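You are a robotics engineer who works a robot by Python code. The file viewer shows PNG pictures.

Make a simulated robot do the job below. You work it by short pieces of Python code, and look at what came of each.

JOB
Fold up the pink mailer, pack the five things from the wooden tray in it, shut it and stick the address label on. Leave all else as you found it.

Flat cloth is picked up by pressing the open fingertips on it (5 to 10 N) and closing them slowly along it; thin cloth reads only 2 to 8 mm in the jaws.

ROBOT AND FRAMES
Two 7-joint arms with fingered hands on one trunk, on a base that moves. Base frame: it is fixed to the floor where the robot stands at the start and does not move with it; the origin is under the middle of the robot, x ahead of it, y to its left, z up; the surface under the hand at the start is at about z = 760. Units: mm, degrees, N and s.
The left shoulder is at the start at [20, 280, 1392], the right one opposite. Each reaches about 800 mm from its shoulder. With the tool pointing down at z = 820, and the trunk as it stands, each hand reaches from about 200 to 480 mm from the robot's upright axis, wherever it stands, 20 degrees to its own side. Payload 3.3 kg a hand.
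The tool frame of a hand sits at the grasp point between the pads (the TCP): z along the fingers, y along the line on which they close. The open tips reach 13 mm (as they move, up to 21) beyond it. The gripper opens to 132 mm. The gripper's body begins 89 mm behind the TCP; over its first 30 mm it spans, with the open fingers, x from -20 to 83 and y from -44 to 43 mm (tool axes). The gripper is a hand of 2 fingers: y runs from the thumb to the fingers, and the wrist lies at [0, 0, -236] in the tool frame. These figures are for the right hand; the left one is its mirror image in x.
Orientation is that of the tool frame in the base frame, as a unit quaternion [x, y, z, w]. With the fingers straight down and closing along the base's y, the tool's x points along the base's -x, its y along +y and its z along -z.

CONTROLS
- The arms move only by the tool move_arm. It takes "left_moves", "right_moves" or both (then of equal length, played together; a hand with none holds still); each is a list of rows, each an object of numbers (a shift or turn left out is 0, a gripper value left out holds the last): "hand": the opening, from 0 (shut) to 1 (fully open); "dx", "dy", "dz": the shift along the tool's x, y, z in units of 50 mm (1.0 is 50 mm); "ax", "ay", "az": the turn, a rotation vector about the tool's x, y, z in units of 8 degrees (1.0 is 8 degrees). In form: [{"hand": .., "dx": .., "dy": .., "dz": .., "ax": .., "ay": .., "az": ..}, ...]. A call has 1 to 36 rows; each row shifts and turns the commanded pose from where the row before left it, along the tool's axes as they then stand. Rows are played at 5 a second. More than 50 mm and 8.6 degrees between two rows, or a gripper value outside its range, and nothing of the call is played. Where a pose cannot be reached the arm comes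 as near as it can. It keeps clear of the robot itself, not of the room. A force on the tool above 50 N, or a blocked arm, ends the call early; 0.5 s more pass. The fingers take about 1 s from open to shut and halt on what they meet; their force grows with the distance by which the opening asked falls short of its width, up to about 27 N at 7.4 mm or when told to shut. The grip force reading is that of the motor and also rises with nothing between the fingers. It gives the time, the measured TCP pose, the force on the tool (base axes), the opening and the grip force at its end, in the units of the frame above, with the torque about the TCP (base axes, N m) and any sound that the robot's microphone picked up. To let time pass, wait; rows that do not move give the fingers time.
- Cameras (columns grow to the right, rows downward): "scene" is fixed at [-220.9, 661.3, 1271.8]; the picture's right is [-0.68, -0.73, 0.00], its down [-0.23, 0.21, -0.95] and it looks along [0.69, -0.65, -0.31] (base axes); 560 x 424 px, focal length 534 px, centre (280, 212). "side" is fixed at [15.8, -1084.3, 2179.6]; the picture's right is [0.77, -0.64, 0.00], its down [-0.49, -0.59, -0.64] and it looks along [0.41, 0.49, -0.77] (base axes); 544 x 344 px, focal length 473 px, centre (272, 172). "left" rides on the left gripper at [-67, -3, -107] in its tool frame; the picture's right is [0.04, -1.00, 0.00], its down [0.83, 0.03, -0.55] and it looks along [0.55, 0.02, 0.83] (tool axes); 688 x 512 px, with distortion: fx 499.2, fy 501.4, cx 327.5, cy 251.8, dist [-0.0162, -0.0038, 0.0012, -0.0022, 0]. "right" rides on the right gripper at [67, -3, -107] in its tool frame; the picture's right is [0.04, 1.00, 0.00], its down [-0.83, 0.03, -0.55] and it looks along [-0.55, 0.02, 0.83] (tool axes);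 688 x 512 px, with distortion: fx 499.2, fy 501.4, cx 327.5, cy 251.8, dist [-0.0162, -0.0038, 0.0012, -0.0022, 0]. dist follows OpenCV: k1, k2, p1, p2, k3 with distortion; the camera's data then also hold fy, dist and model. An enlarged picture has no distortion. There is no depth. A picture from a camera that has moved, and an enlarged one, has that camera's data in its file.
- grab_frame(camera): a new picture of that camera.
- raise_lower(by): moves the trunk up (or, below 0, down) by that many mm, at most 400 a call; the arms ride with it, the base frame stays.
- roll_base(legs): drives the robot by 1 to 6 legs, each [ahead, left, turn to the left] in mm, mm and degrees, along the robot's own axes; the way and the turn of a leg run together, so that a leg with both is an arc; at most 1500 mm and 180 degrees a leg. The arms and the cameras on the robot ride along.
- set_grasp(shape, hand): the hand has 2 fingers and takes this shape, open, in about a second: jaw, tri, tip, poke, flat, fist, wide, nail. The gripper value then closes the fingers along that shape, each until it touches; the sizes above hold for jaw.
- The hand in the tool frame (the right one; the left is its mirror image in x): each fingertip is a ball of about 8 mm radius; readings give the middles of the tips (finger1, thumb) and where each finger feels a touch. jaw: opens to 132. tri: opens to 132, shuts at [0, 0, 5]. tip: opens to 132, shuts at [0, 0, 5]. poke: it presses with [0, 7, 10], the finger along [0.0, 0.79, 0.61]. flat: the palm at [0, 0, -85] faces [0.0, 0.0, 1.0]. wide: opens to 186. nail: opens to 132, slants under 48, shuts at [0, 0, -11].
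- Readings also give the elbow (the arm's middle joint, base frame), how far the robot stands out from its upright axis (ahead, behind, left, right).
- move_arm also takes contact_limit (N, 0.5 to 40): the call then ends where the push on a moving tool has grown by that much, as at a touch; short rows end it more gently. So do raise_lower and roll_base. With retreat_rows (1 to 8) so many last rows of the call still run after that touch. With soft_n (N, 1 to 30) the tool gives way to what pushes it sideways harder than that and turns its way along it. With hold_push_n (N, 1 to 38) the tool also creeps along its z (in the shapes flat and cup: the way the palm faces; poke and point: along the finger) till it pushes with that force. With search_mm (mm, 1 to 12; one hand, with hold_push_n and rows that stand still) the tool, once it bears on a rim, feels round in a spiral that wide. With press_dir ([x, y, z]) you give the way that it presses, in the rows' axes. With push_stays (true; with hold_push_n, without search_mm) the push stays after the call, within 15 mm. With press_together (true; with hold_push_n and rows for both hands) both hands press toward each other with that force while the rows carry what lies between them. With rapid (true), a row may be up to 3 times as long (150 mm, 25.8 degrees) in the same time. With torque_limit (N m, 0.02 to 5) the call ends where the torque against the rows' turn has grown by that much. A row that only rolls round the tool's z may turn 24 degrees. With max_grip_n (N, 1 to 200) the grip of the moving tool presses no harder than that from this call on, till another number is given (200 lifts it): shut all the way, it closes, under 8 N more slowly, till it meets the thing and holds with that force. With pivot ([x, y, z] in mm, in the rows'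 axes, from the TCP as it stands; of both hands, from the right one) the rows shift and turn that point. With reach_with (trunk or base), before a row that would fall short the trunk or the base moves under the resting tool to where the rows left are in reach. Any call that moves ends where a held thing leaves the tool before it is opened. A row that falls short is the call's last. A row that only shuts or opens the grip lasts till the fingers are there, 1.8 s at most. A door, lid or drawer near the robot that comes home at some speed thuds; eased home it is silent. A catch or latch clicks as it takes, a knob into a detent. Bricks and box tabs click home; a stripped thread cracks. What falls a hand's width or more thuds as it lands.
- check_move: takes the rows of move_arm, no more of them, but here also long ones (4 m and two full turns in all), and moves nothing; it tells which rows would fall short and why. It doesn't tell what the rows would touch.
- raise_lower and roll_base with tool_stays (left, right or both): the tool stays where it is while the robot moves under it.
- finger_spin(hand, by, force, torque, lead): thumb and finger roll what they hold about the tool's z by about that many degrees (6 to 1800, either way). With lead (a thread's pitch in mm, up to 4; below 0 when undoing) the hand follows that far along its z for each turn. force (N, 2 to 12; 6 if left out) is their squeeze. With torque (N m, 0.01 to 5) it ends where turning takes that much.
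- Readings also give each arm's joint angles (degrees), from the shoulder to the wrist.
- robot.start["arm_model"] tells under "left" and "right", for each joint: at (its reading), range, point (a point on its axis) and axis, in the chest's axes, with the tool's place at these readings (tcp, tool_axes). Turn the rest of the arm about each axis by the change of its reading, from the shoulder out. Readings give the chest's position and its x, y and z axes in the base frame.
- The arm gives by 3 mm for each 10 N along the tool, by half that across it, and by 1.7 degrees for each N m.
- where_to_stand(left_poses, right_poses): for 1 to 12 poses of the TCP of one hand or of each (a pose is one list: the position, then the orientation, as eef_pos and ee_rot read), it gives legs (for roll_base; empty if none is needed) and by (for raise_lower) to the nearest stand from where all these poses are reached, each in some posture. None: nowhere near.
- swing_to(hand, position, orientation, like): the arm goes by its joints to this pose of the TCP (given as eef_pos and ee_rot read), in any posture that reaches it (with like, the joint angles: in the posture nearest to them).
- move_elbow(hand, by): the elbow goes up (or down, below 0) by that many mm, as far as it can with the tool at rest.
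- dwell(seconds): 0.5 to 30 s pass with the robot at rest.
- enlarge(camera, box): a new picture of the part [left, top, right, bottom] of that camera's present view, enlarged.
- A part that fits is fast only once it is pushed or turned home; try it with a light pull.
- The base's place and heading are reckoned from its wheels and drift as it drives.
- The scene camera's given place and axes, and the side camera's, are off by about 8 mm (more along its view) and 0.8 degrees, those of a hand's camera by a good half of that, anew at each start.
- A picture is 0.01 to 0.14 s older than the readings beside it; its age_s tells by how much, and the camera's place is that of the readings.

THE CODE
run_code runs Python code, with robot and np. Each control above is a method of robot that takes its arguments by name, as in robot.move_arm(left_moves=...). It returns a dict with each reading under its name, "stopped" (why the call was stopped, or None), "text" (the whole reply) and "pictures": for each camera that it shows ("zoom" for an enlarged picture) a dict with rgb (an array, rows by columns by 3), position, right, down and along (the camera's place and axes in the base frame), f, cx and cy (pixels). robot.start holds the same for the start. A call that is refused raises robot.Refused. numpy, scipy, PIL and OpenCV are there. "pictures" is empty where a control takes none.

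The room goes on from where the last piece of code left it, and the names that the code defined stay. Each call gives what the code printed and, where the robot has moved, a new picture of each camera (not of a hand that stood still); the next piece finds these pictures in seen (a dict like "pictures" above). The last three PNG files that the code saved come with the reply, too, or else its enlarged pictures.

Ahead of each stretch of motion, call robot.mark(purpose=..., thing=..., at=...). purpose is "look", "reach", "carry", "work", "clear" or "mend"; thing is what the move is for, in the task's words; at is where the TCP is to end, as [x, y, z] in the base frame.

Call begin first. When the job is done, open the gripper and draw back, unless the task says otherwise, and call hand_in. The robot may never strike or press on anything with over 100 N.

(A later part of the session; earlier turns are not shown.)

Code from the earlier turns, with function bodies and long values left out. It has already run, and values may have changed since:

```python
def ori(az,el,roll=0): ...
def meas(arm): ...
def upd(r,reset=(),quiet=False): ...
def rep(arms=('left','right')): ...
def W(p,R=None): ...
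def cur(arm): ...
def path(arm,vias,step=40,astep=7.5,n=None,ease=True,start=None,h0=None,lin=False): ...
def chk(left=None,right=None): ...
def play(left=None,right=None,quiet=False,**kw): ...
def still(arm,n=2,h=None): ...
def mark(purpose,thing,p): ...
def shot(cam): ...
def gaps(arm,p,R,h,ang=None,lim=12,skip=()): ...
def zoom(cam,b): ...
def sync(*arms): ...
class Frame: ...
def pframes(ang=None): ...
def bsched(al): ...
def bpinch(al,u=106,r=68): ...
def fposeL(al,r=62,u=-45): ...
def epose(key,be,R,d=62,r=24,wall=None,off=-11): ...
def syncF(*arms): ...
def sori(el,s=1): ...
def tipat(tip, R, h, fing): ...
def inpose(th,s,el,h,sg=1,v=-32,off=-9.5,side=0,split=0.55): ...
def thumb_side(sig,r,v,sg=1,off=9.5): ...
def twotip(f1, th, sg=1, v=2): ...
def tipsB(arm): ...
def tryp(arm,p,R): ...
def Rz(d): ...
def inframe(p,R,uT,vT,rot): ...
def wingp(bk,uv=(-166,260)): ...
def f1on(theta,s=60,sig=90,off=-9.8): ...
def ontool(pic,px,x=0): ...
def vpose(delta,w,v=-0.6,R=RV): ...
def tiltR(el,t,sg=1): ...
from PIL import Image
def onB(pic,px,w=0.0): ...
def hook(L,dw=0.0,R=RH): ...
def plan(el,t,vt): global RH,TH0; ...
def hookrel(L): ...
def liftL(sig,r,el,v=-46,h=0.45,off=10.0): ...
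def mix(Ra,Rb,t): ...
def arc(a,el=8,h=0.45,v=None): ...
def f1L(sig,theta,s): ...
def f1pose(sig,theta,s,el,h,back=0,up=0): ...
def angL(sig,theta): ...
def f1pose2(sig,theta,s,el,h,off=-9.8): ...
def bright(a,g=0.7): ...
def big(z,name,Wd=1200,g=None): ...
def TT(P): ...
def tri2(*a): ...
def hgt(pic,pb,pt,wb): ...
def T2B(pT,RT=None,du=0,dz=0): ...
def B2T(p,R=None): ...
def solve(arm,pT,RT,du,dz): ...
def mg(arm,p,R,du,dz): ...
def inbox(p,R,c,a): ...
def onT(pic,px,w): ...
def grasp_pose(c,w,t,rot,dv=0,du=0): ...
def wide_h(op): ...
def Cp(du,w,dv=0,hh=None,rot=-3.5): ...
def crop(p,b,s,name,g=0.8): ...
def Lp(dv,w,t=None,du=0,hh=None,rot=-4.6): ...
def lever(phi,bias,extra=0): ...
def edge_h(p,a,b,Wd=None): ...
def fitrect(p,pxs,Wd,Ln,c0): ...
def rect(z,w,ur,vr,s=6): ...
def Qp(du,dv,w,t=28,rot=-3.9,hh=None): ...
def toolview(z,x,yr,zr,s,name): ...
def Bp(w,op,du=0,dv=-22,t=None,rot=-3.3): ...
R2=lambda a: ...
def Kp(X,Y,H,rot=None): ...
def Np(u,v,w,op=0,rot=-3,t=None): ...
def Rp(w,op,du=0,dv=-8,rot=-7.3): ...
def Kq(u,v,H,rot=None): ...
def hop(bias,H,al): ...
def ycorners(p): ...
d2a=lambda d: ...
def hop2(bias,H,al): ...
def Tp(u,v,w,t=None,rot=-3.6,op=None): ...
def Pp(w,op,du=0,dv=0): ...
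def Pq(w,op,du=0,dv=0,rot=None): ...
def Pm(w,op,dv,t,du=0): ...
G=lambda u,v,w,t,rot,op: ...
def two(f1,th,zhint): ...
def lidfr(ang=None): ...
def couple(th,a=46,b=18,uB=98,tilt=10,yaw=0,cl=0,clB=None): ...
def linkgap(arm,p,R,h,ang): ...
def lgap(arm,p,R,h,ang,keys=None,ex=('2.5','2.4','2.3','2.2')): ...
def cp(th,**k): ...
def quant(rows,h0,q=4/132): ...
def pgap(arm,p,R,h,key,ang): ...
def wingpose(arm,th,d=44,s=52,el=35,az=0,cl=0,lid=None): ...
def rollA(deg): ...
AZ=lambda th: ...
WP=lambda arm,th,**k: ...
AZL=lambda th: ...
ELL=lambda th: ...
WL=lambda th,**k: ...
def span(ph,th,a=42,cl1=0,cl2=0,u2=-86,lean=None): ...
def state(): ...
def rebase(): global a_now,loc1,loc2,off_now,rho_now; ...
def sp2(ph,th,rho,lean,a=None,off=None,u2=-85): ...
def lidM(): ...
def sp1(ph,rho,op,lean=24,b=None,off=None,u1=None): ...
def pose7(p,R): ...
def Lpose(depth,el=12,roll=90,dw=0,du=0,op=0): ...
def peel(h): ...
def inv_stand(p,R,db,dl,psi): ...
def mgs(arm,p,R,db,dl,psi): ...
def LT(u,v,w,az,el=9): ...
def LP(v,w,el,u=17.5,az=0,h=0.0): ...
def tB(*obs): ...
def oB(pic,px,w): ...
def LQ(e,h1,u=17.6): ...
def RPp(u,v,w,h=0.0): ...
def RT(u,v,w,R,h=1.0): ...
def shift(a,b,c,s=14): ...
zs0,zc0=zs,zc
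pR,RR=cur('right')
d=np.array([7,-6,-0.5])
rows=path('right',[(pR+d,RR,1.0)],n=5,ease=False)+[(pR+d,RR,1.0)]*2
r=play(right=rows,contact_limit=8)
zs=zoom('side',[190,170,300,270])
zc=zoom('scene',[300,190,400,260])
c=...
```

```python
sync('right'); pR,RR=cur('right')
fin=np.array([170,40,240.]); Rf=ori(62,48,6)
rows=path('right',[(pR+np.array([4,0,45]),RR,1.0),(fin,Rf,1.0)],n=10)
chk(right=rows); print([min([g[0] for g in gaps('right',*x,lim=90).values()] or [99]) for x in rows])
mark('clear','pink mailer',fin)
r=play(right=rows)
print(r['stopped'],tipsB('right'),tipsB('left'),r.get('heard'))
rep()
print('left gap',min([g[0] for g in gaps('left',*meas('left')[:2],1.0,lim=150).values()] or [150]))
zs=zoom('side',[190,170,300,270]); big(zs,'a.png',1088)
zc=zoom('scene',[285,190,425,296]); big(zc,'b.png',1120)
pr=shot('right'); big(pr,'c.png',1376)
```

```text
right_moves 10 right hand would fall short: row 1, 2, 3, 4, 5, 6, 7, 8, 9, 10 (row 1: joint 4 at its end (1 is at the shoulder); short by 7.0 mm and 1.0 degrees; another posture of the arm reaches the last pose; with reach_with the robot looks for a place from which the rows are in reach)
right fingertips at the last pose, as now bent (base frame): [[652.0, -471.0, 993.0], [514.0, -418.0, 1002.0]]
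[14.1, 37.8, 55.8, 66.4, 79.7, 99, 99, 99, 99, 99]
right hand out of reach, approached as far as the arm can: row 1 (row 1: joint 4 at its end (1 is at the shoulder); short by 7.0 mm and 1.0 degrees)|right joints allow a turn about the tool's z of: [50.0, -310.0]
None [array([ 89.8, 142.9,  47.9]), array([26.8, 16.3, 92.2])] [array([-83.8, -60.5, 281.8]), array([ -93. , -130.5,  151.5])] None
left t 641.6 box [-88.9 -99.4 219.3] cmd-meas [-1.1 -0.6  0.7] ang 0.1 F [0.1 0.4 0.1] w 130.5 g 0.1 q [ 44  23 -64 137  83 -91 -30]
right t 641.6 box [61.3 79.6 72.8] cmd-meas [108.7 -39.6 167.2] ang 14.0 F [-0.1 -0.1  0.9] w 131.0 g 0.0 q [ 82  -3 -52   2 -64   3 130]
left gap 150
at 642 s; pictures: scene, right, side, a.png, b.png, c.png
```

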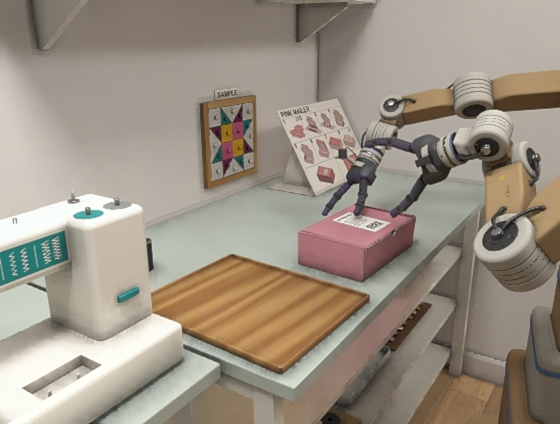

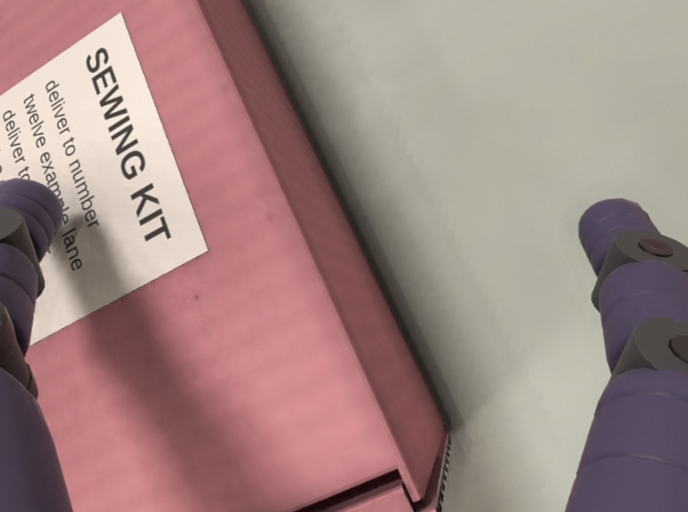

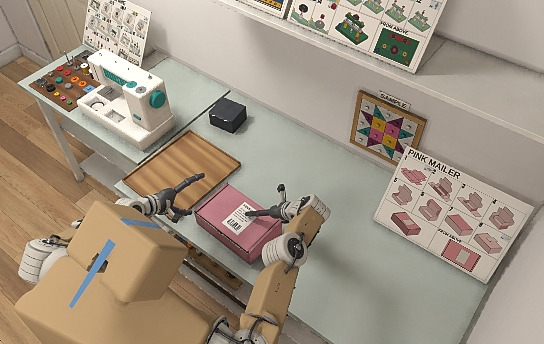

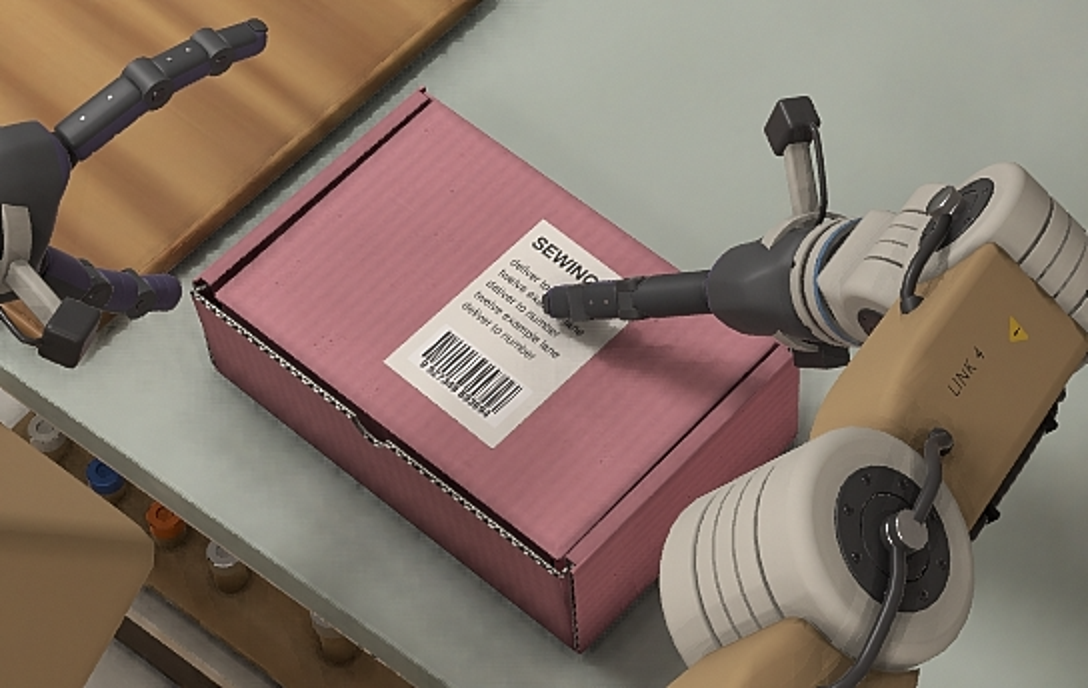

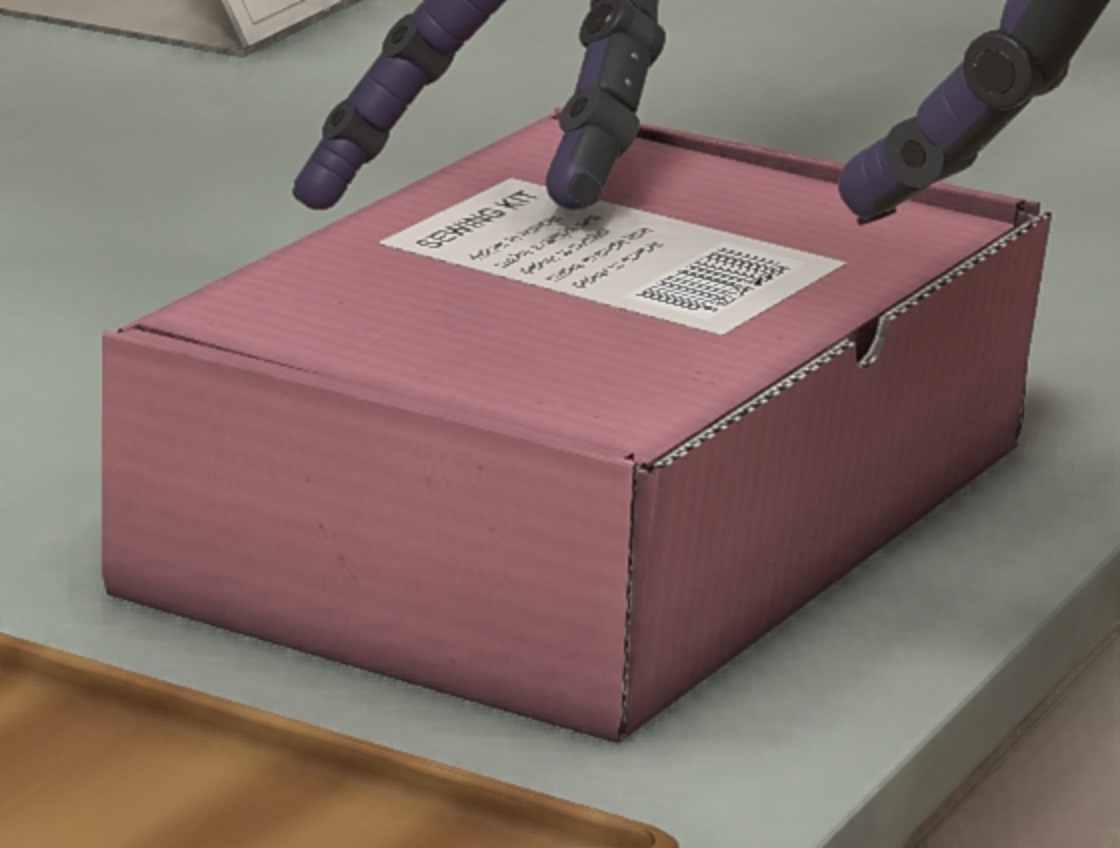

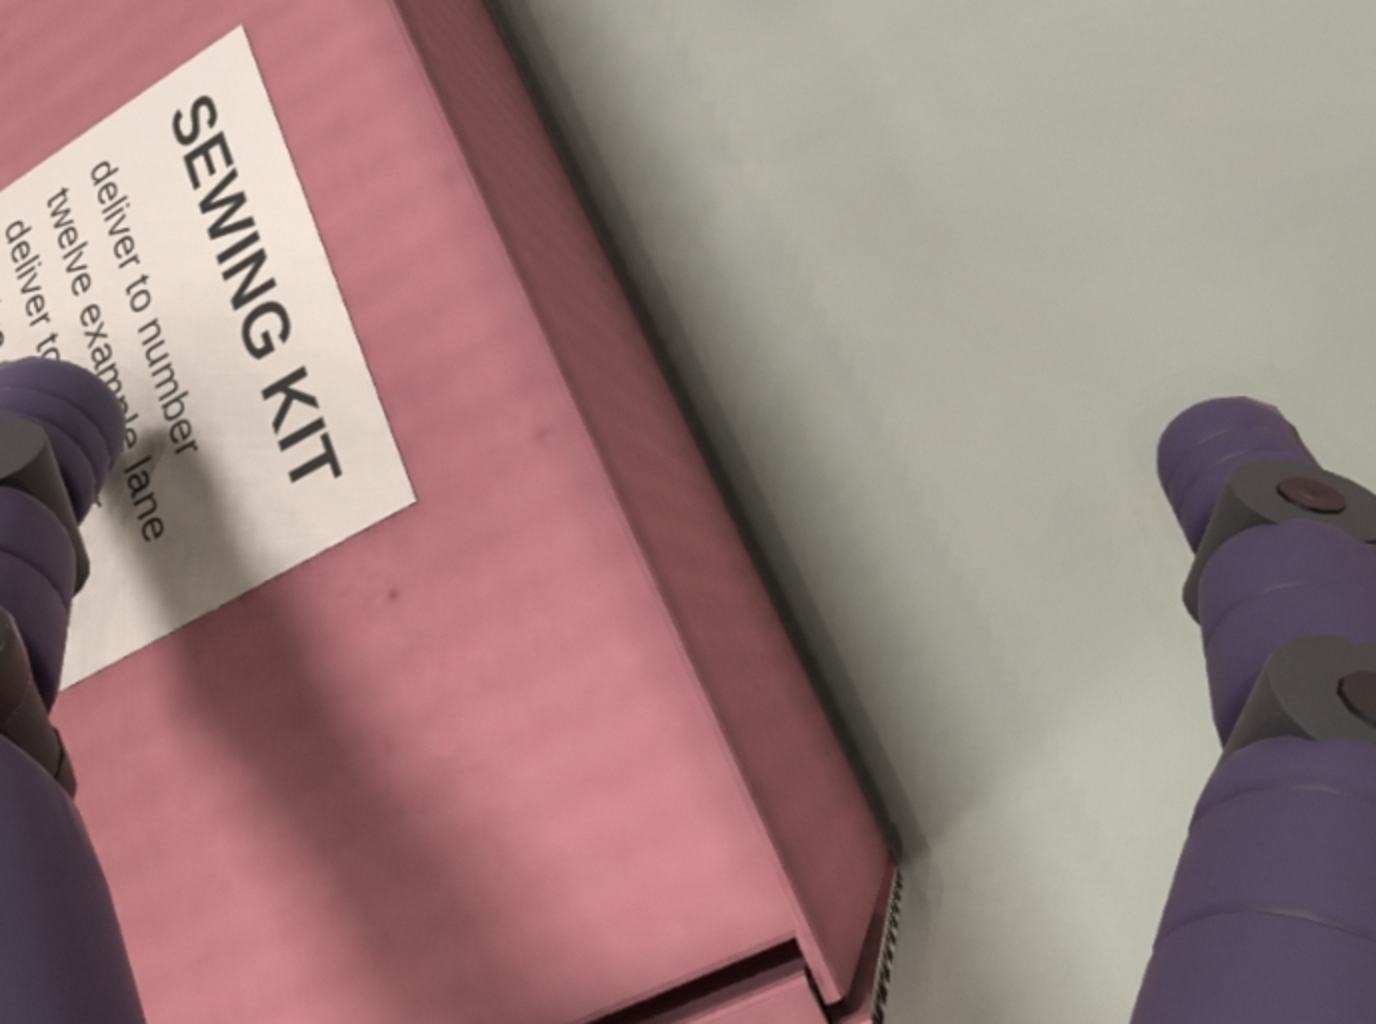

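```python
sync('right','left')
mark('clear','pink mailer',cur('right')[0]+np.array([0,0,180]))
r=robot.raise_lower(by=180); upd(r); sync('right','left')
print(r['stopped'],tipsB('right'),tipsB('left'),r.get('heard'))
rep()
zs=zoom('side',[190,170,300,270]); big(zs,'a.png',1088)
zc=zoom('scene',[285,190,425,296]); big(zc,'b.png',1120)
pr=shot('right'); big(pr,'c.png',1376)
```

```text
None [array([ 90.1, 143.2, 228.4]), array([ 27. ,  16.6, 272.7])] [array([-83.2, -60.3, 460.6]), array([ -92.3, -130.3,  330.3])] None
left t 644.4 box [-88.3 -99.2 398.1] cmd-meas [0. 0. 0.] ang 0.0 F [ 0.2 -0.4  0.4] w 130.5 g 0.1 q [ 22   5 -34 136  50 -91 -32]
right t 644.4 box [ 61.6  79.9 253.3] cmd-meas [0. 0. 0.] ang 0.0 F [-0.1 -0.2  0.2] w 131.0 g 0.0 q [ 79   1 -71  16 -59  15 149]
at 644 s; pictures: scene, right, left, side, a.png, b.png, c.png
```

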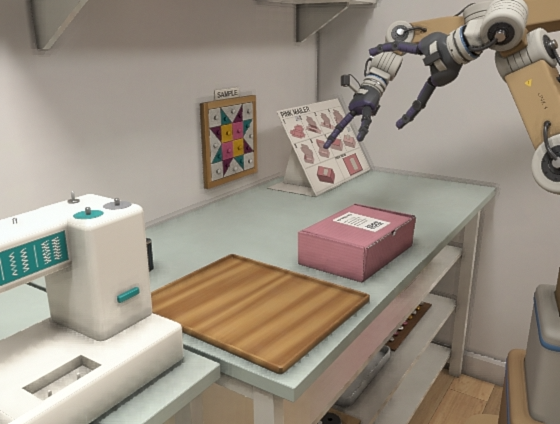

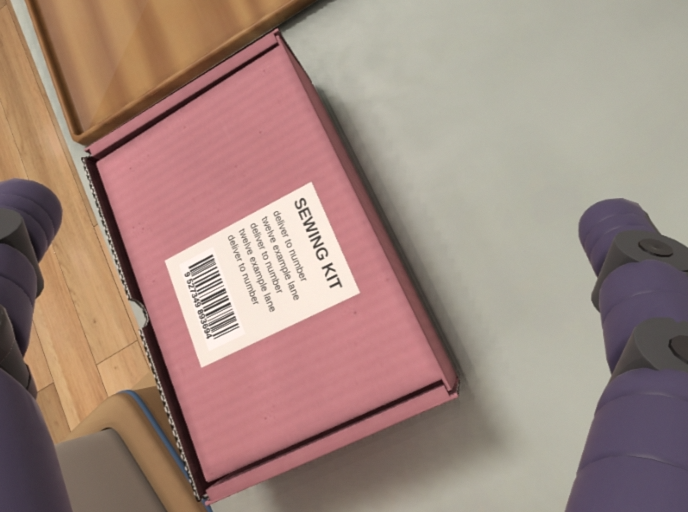

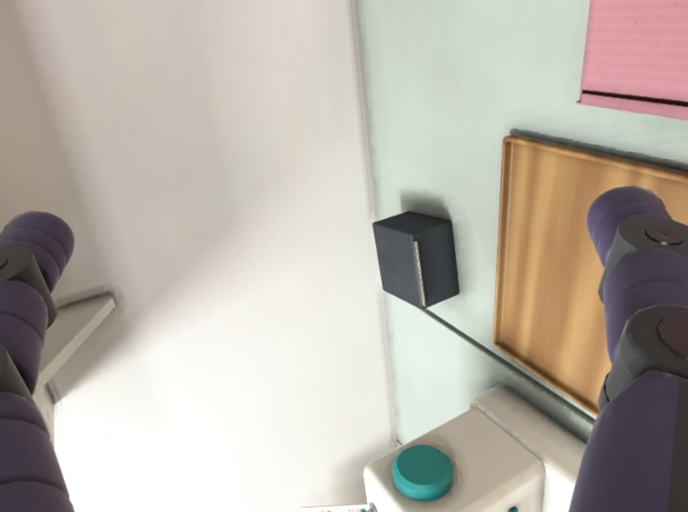

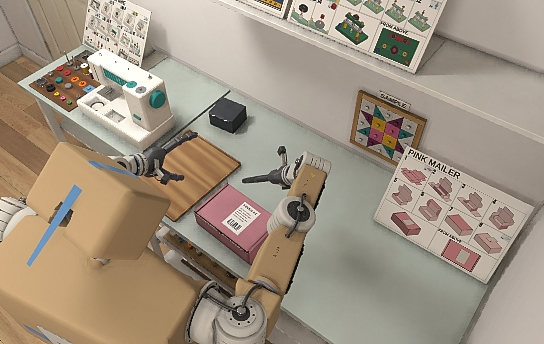

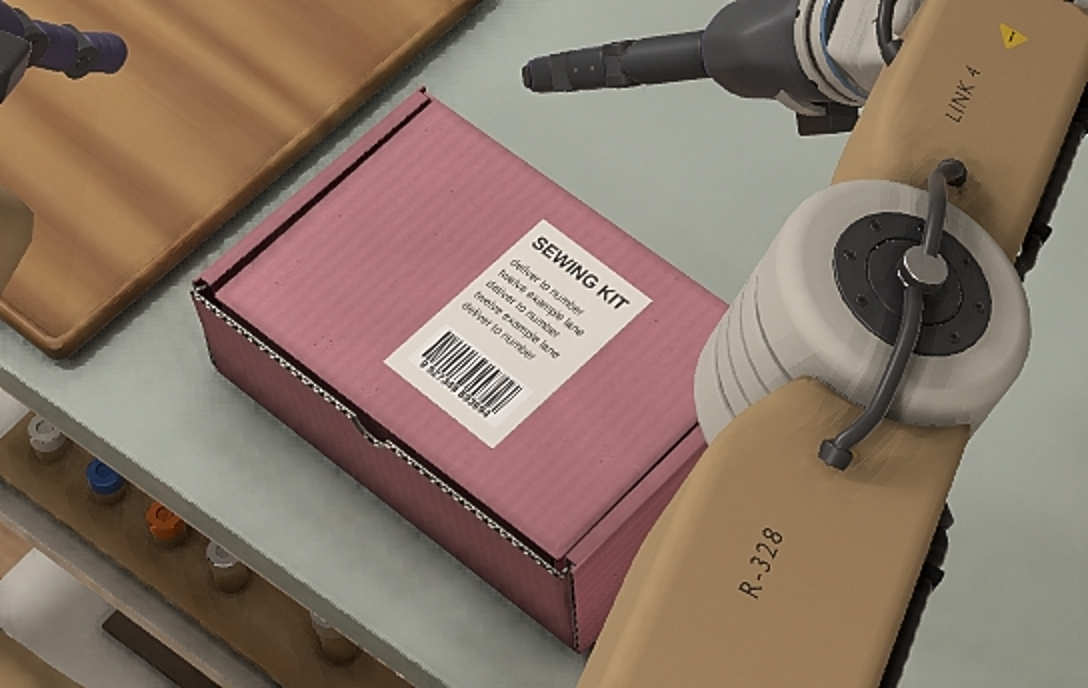

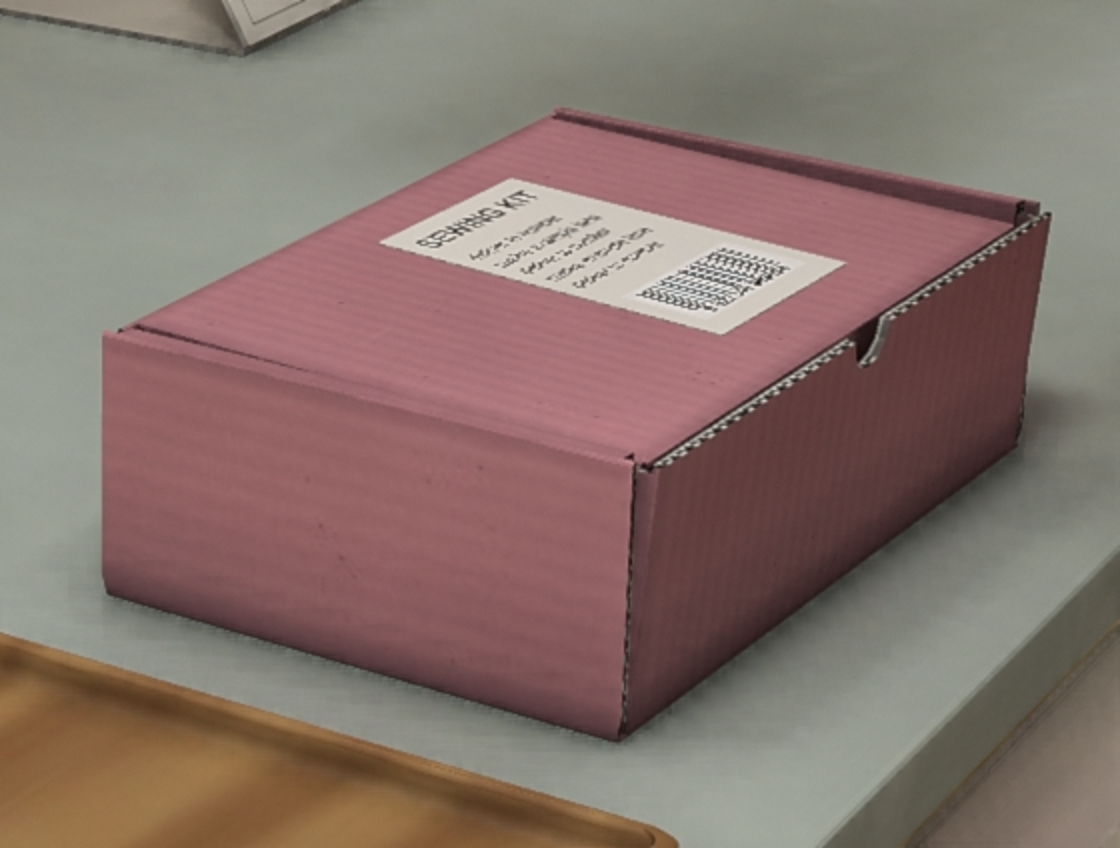

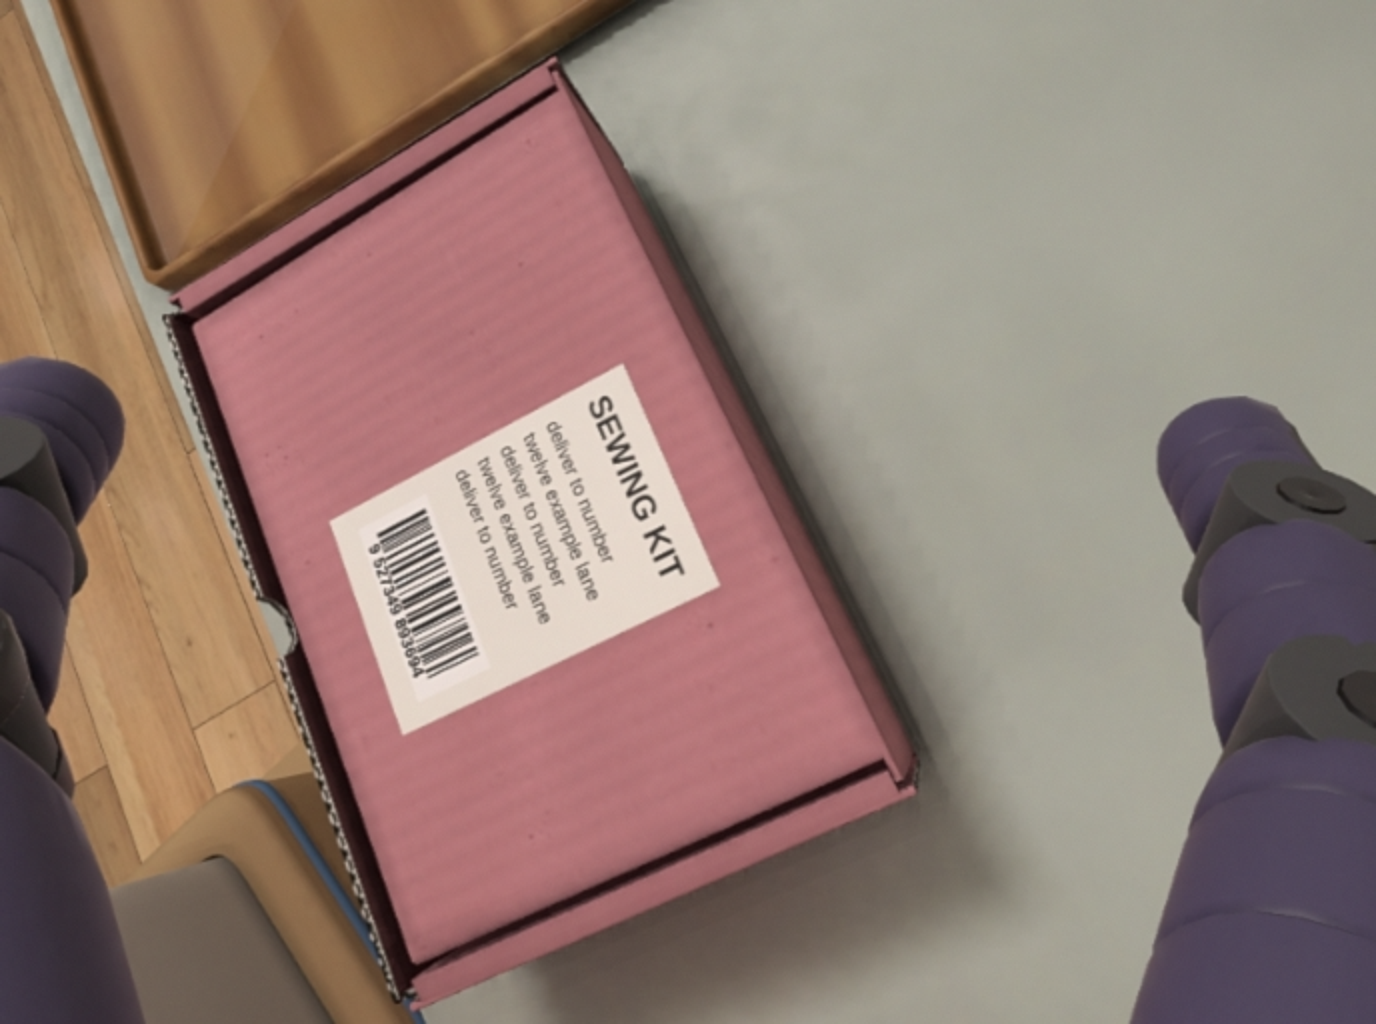

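```python
wl=lambda v: 76.0+v*0.031
L=[oB(pr,p,wl(v)) for p,v in (((624,364),56),((720,585),56),((404,735),-58),((329,521),-58))]
B=[oB(pr,p,w) for p,w in (((559,90),78.4),((886,760),78.4),((414,965),73.6),((194,325),73.6))]
L=np.array(L);B=np.array(B); print(L,B,sep='\n')
ang=lambda d: np.degrees(np.arctan2(d[1],d[0]))
print('label centre - lid centre',(L.mean(0)-B.mean(0)).round(1),'yaw',round((ang(L[1]-L[0])+ang(L[2]-L[3]))/2-(ang(B[1]-B[0])+ang(B[2]-B[3]))/2,1))
a=shot('scene')['rgb']; b=shot('side')['rgb']
s0=robot.start['pictures'] if 'pictures' in robot.start else robot.start
im=np.vstack([np.hstack([s0['scene']['rgb'],a]),np.pad(np.hstack([s0['side']['rgb'],b]),((0,0),(0,32),(0,0)))])
Image.fromarray(im).resize((1680,1152),Image.BICUBIC).save('a.png')
z=zoom('side',[370,135,540,290]); big(z,'b.png',1100)
```

```text
[[-22.5  56.6  77.7]
 [ 53.6  54.1  77.7]
 [ 50.3 -60.5  74.2]
 [-26.7 -58.8  74.2]]
[[-119.5   77.    78.4]
 [ 118.1   75.3   78.4]
 [ 115.9  -85.    73.6]
 [-120.8  -82.5   73.6]]
label centre - lid centre [15.2  1.6 -0. ] yaw -1.1
at 644 s; pictures: a.png, b.png
```

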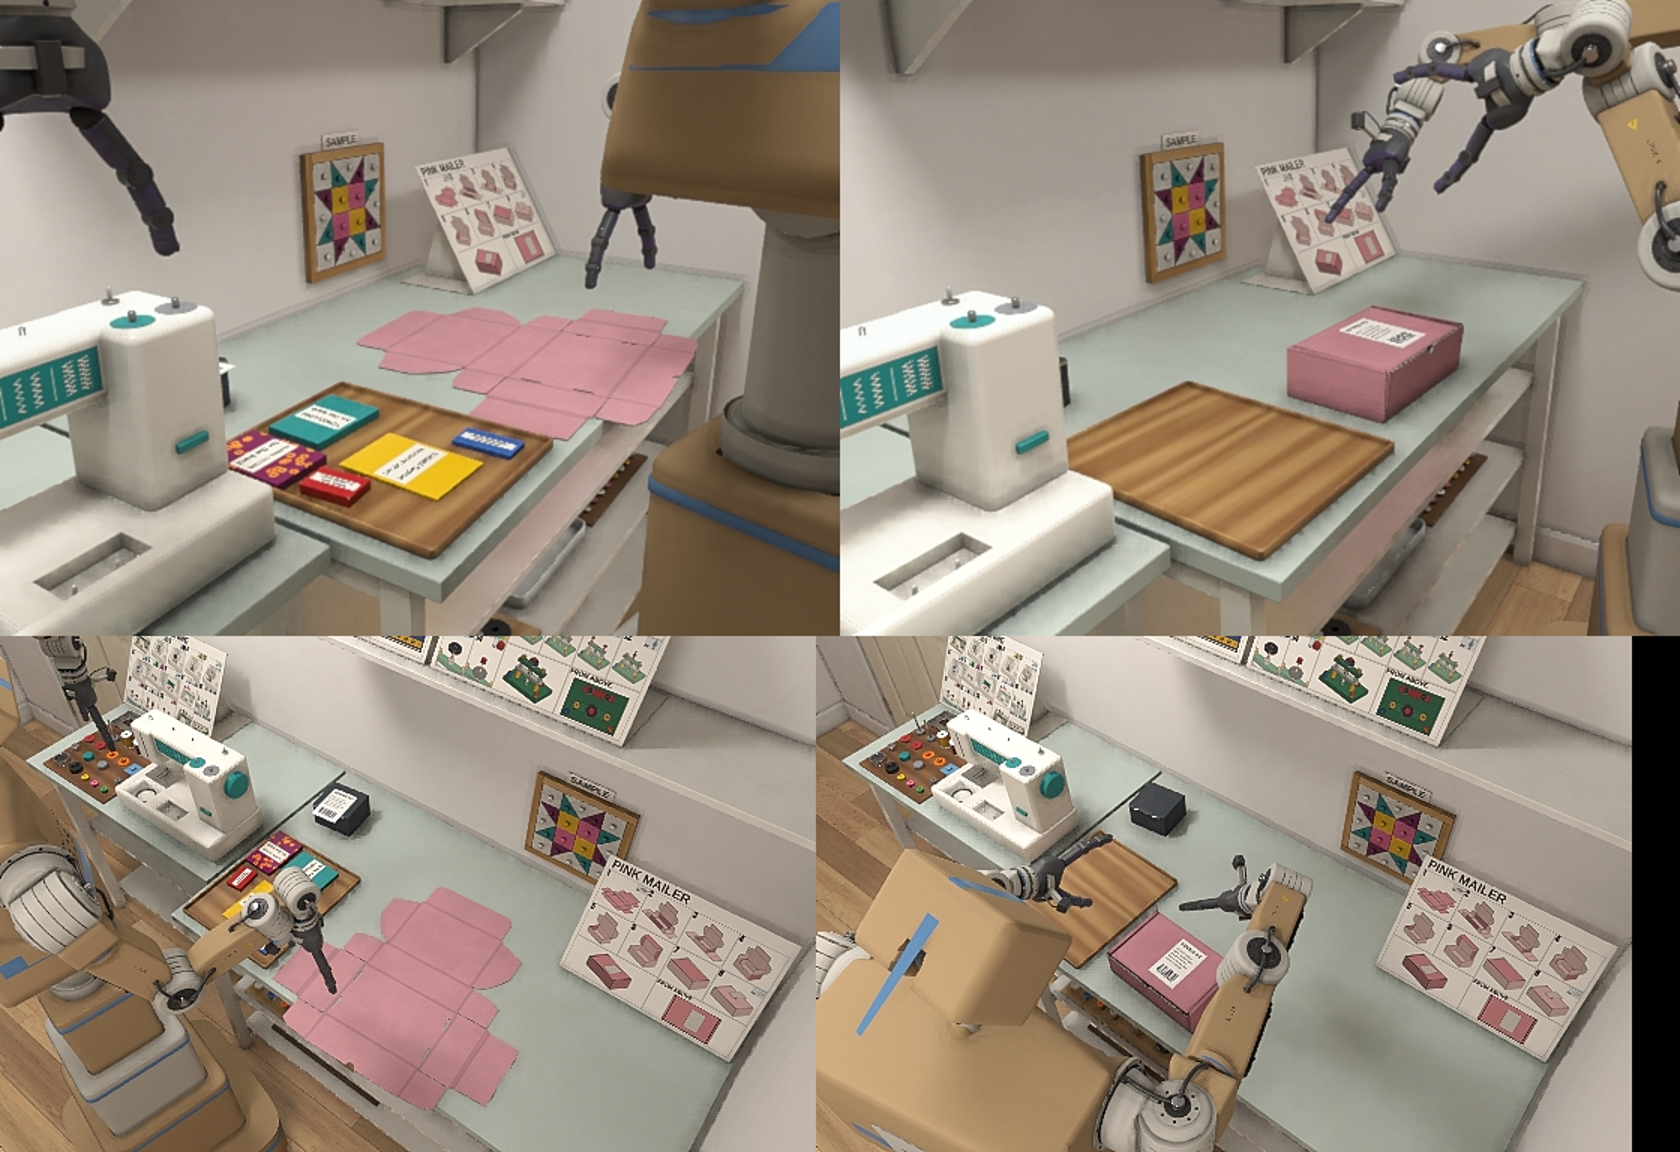

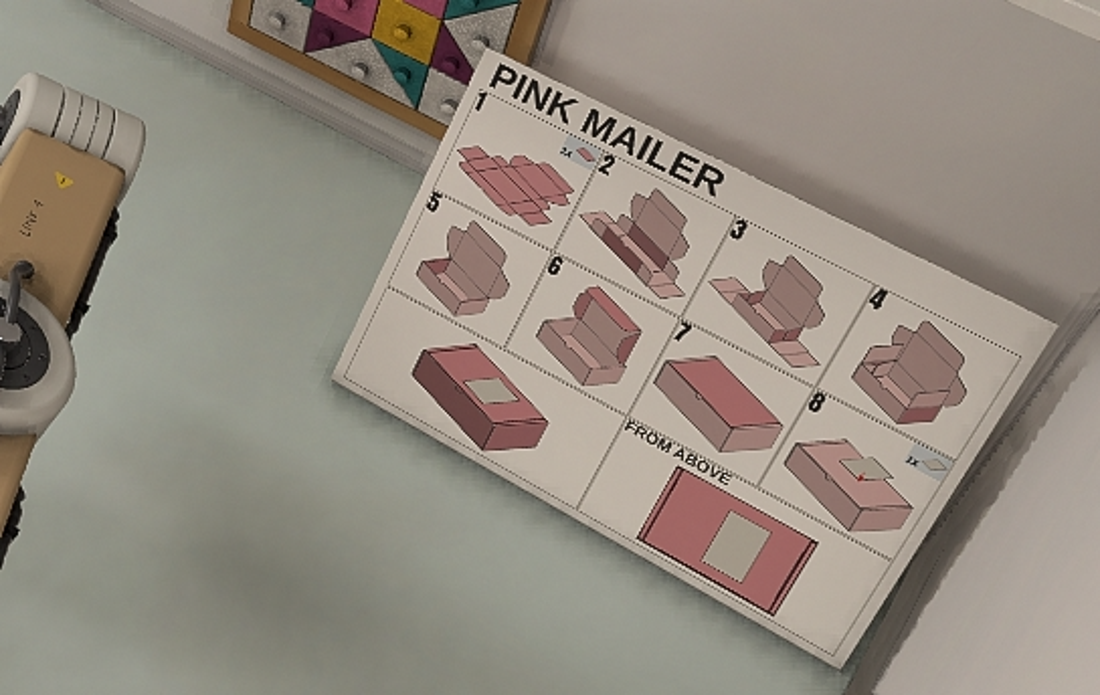

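Request:
hand_in()

```text
Handed in.
```

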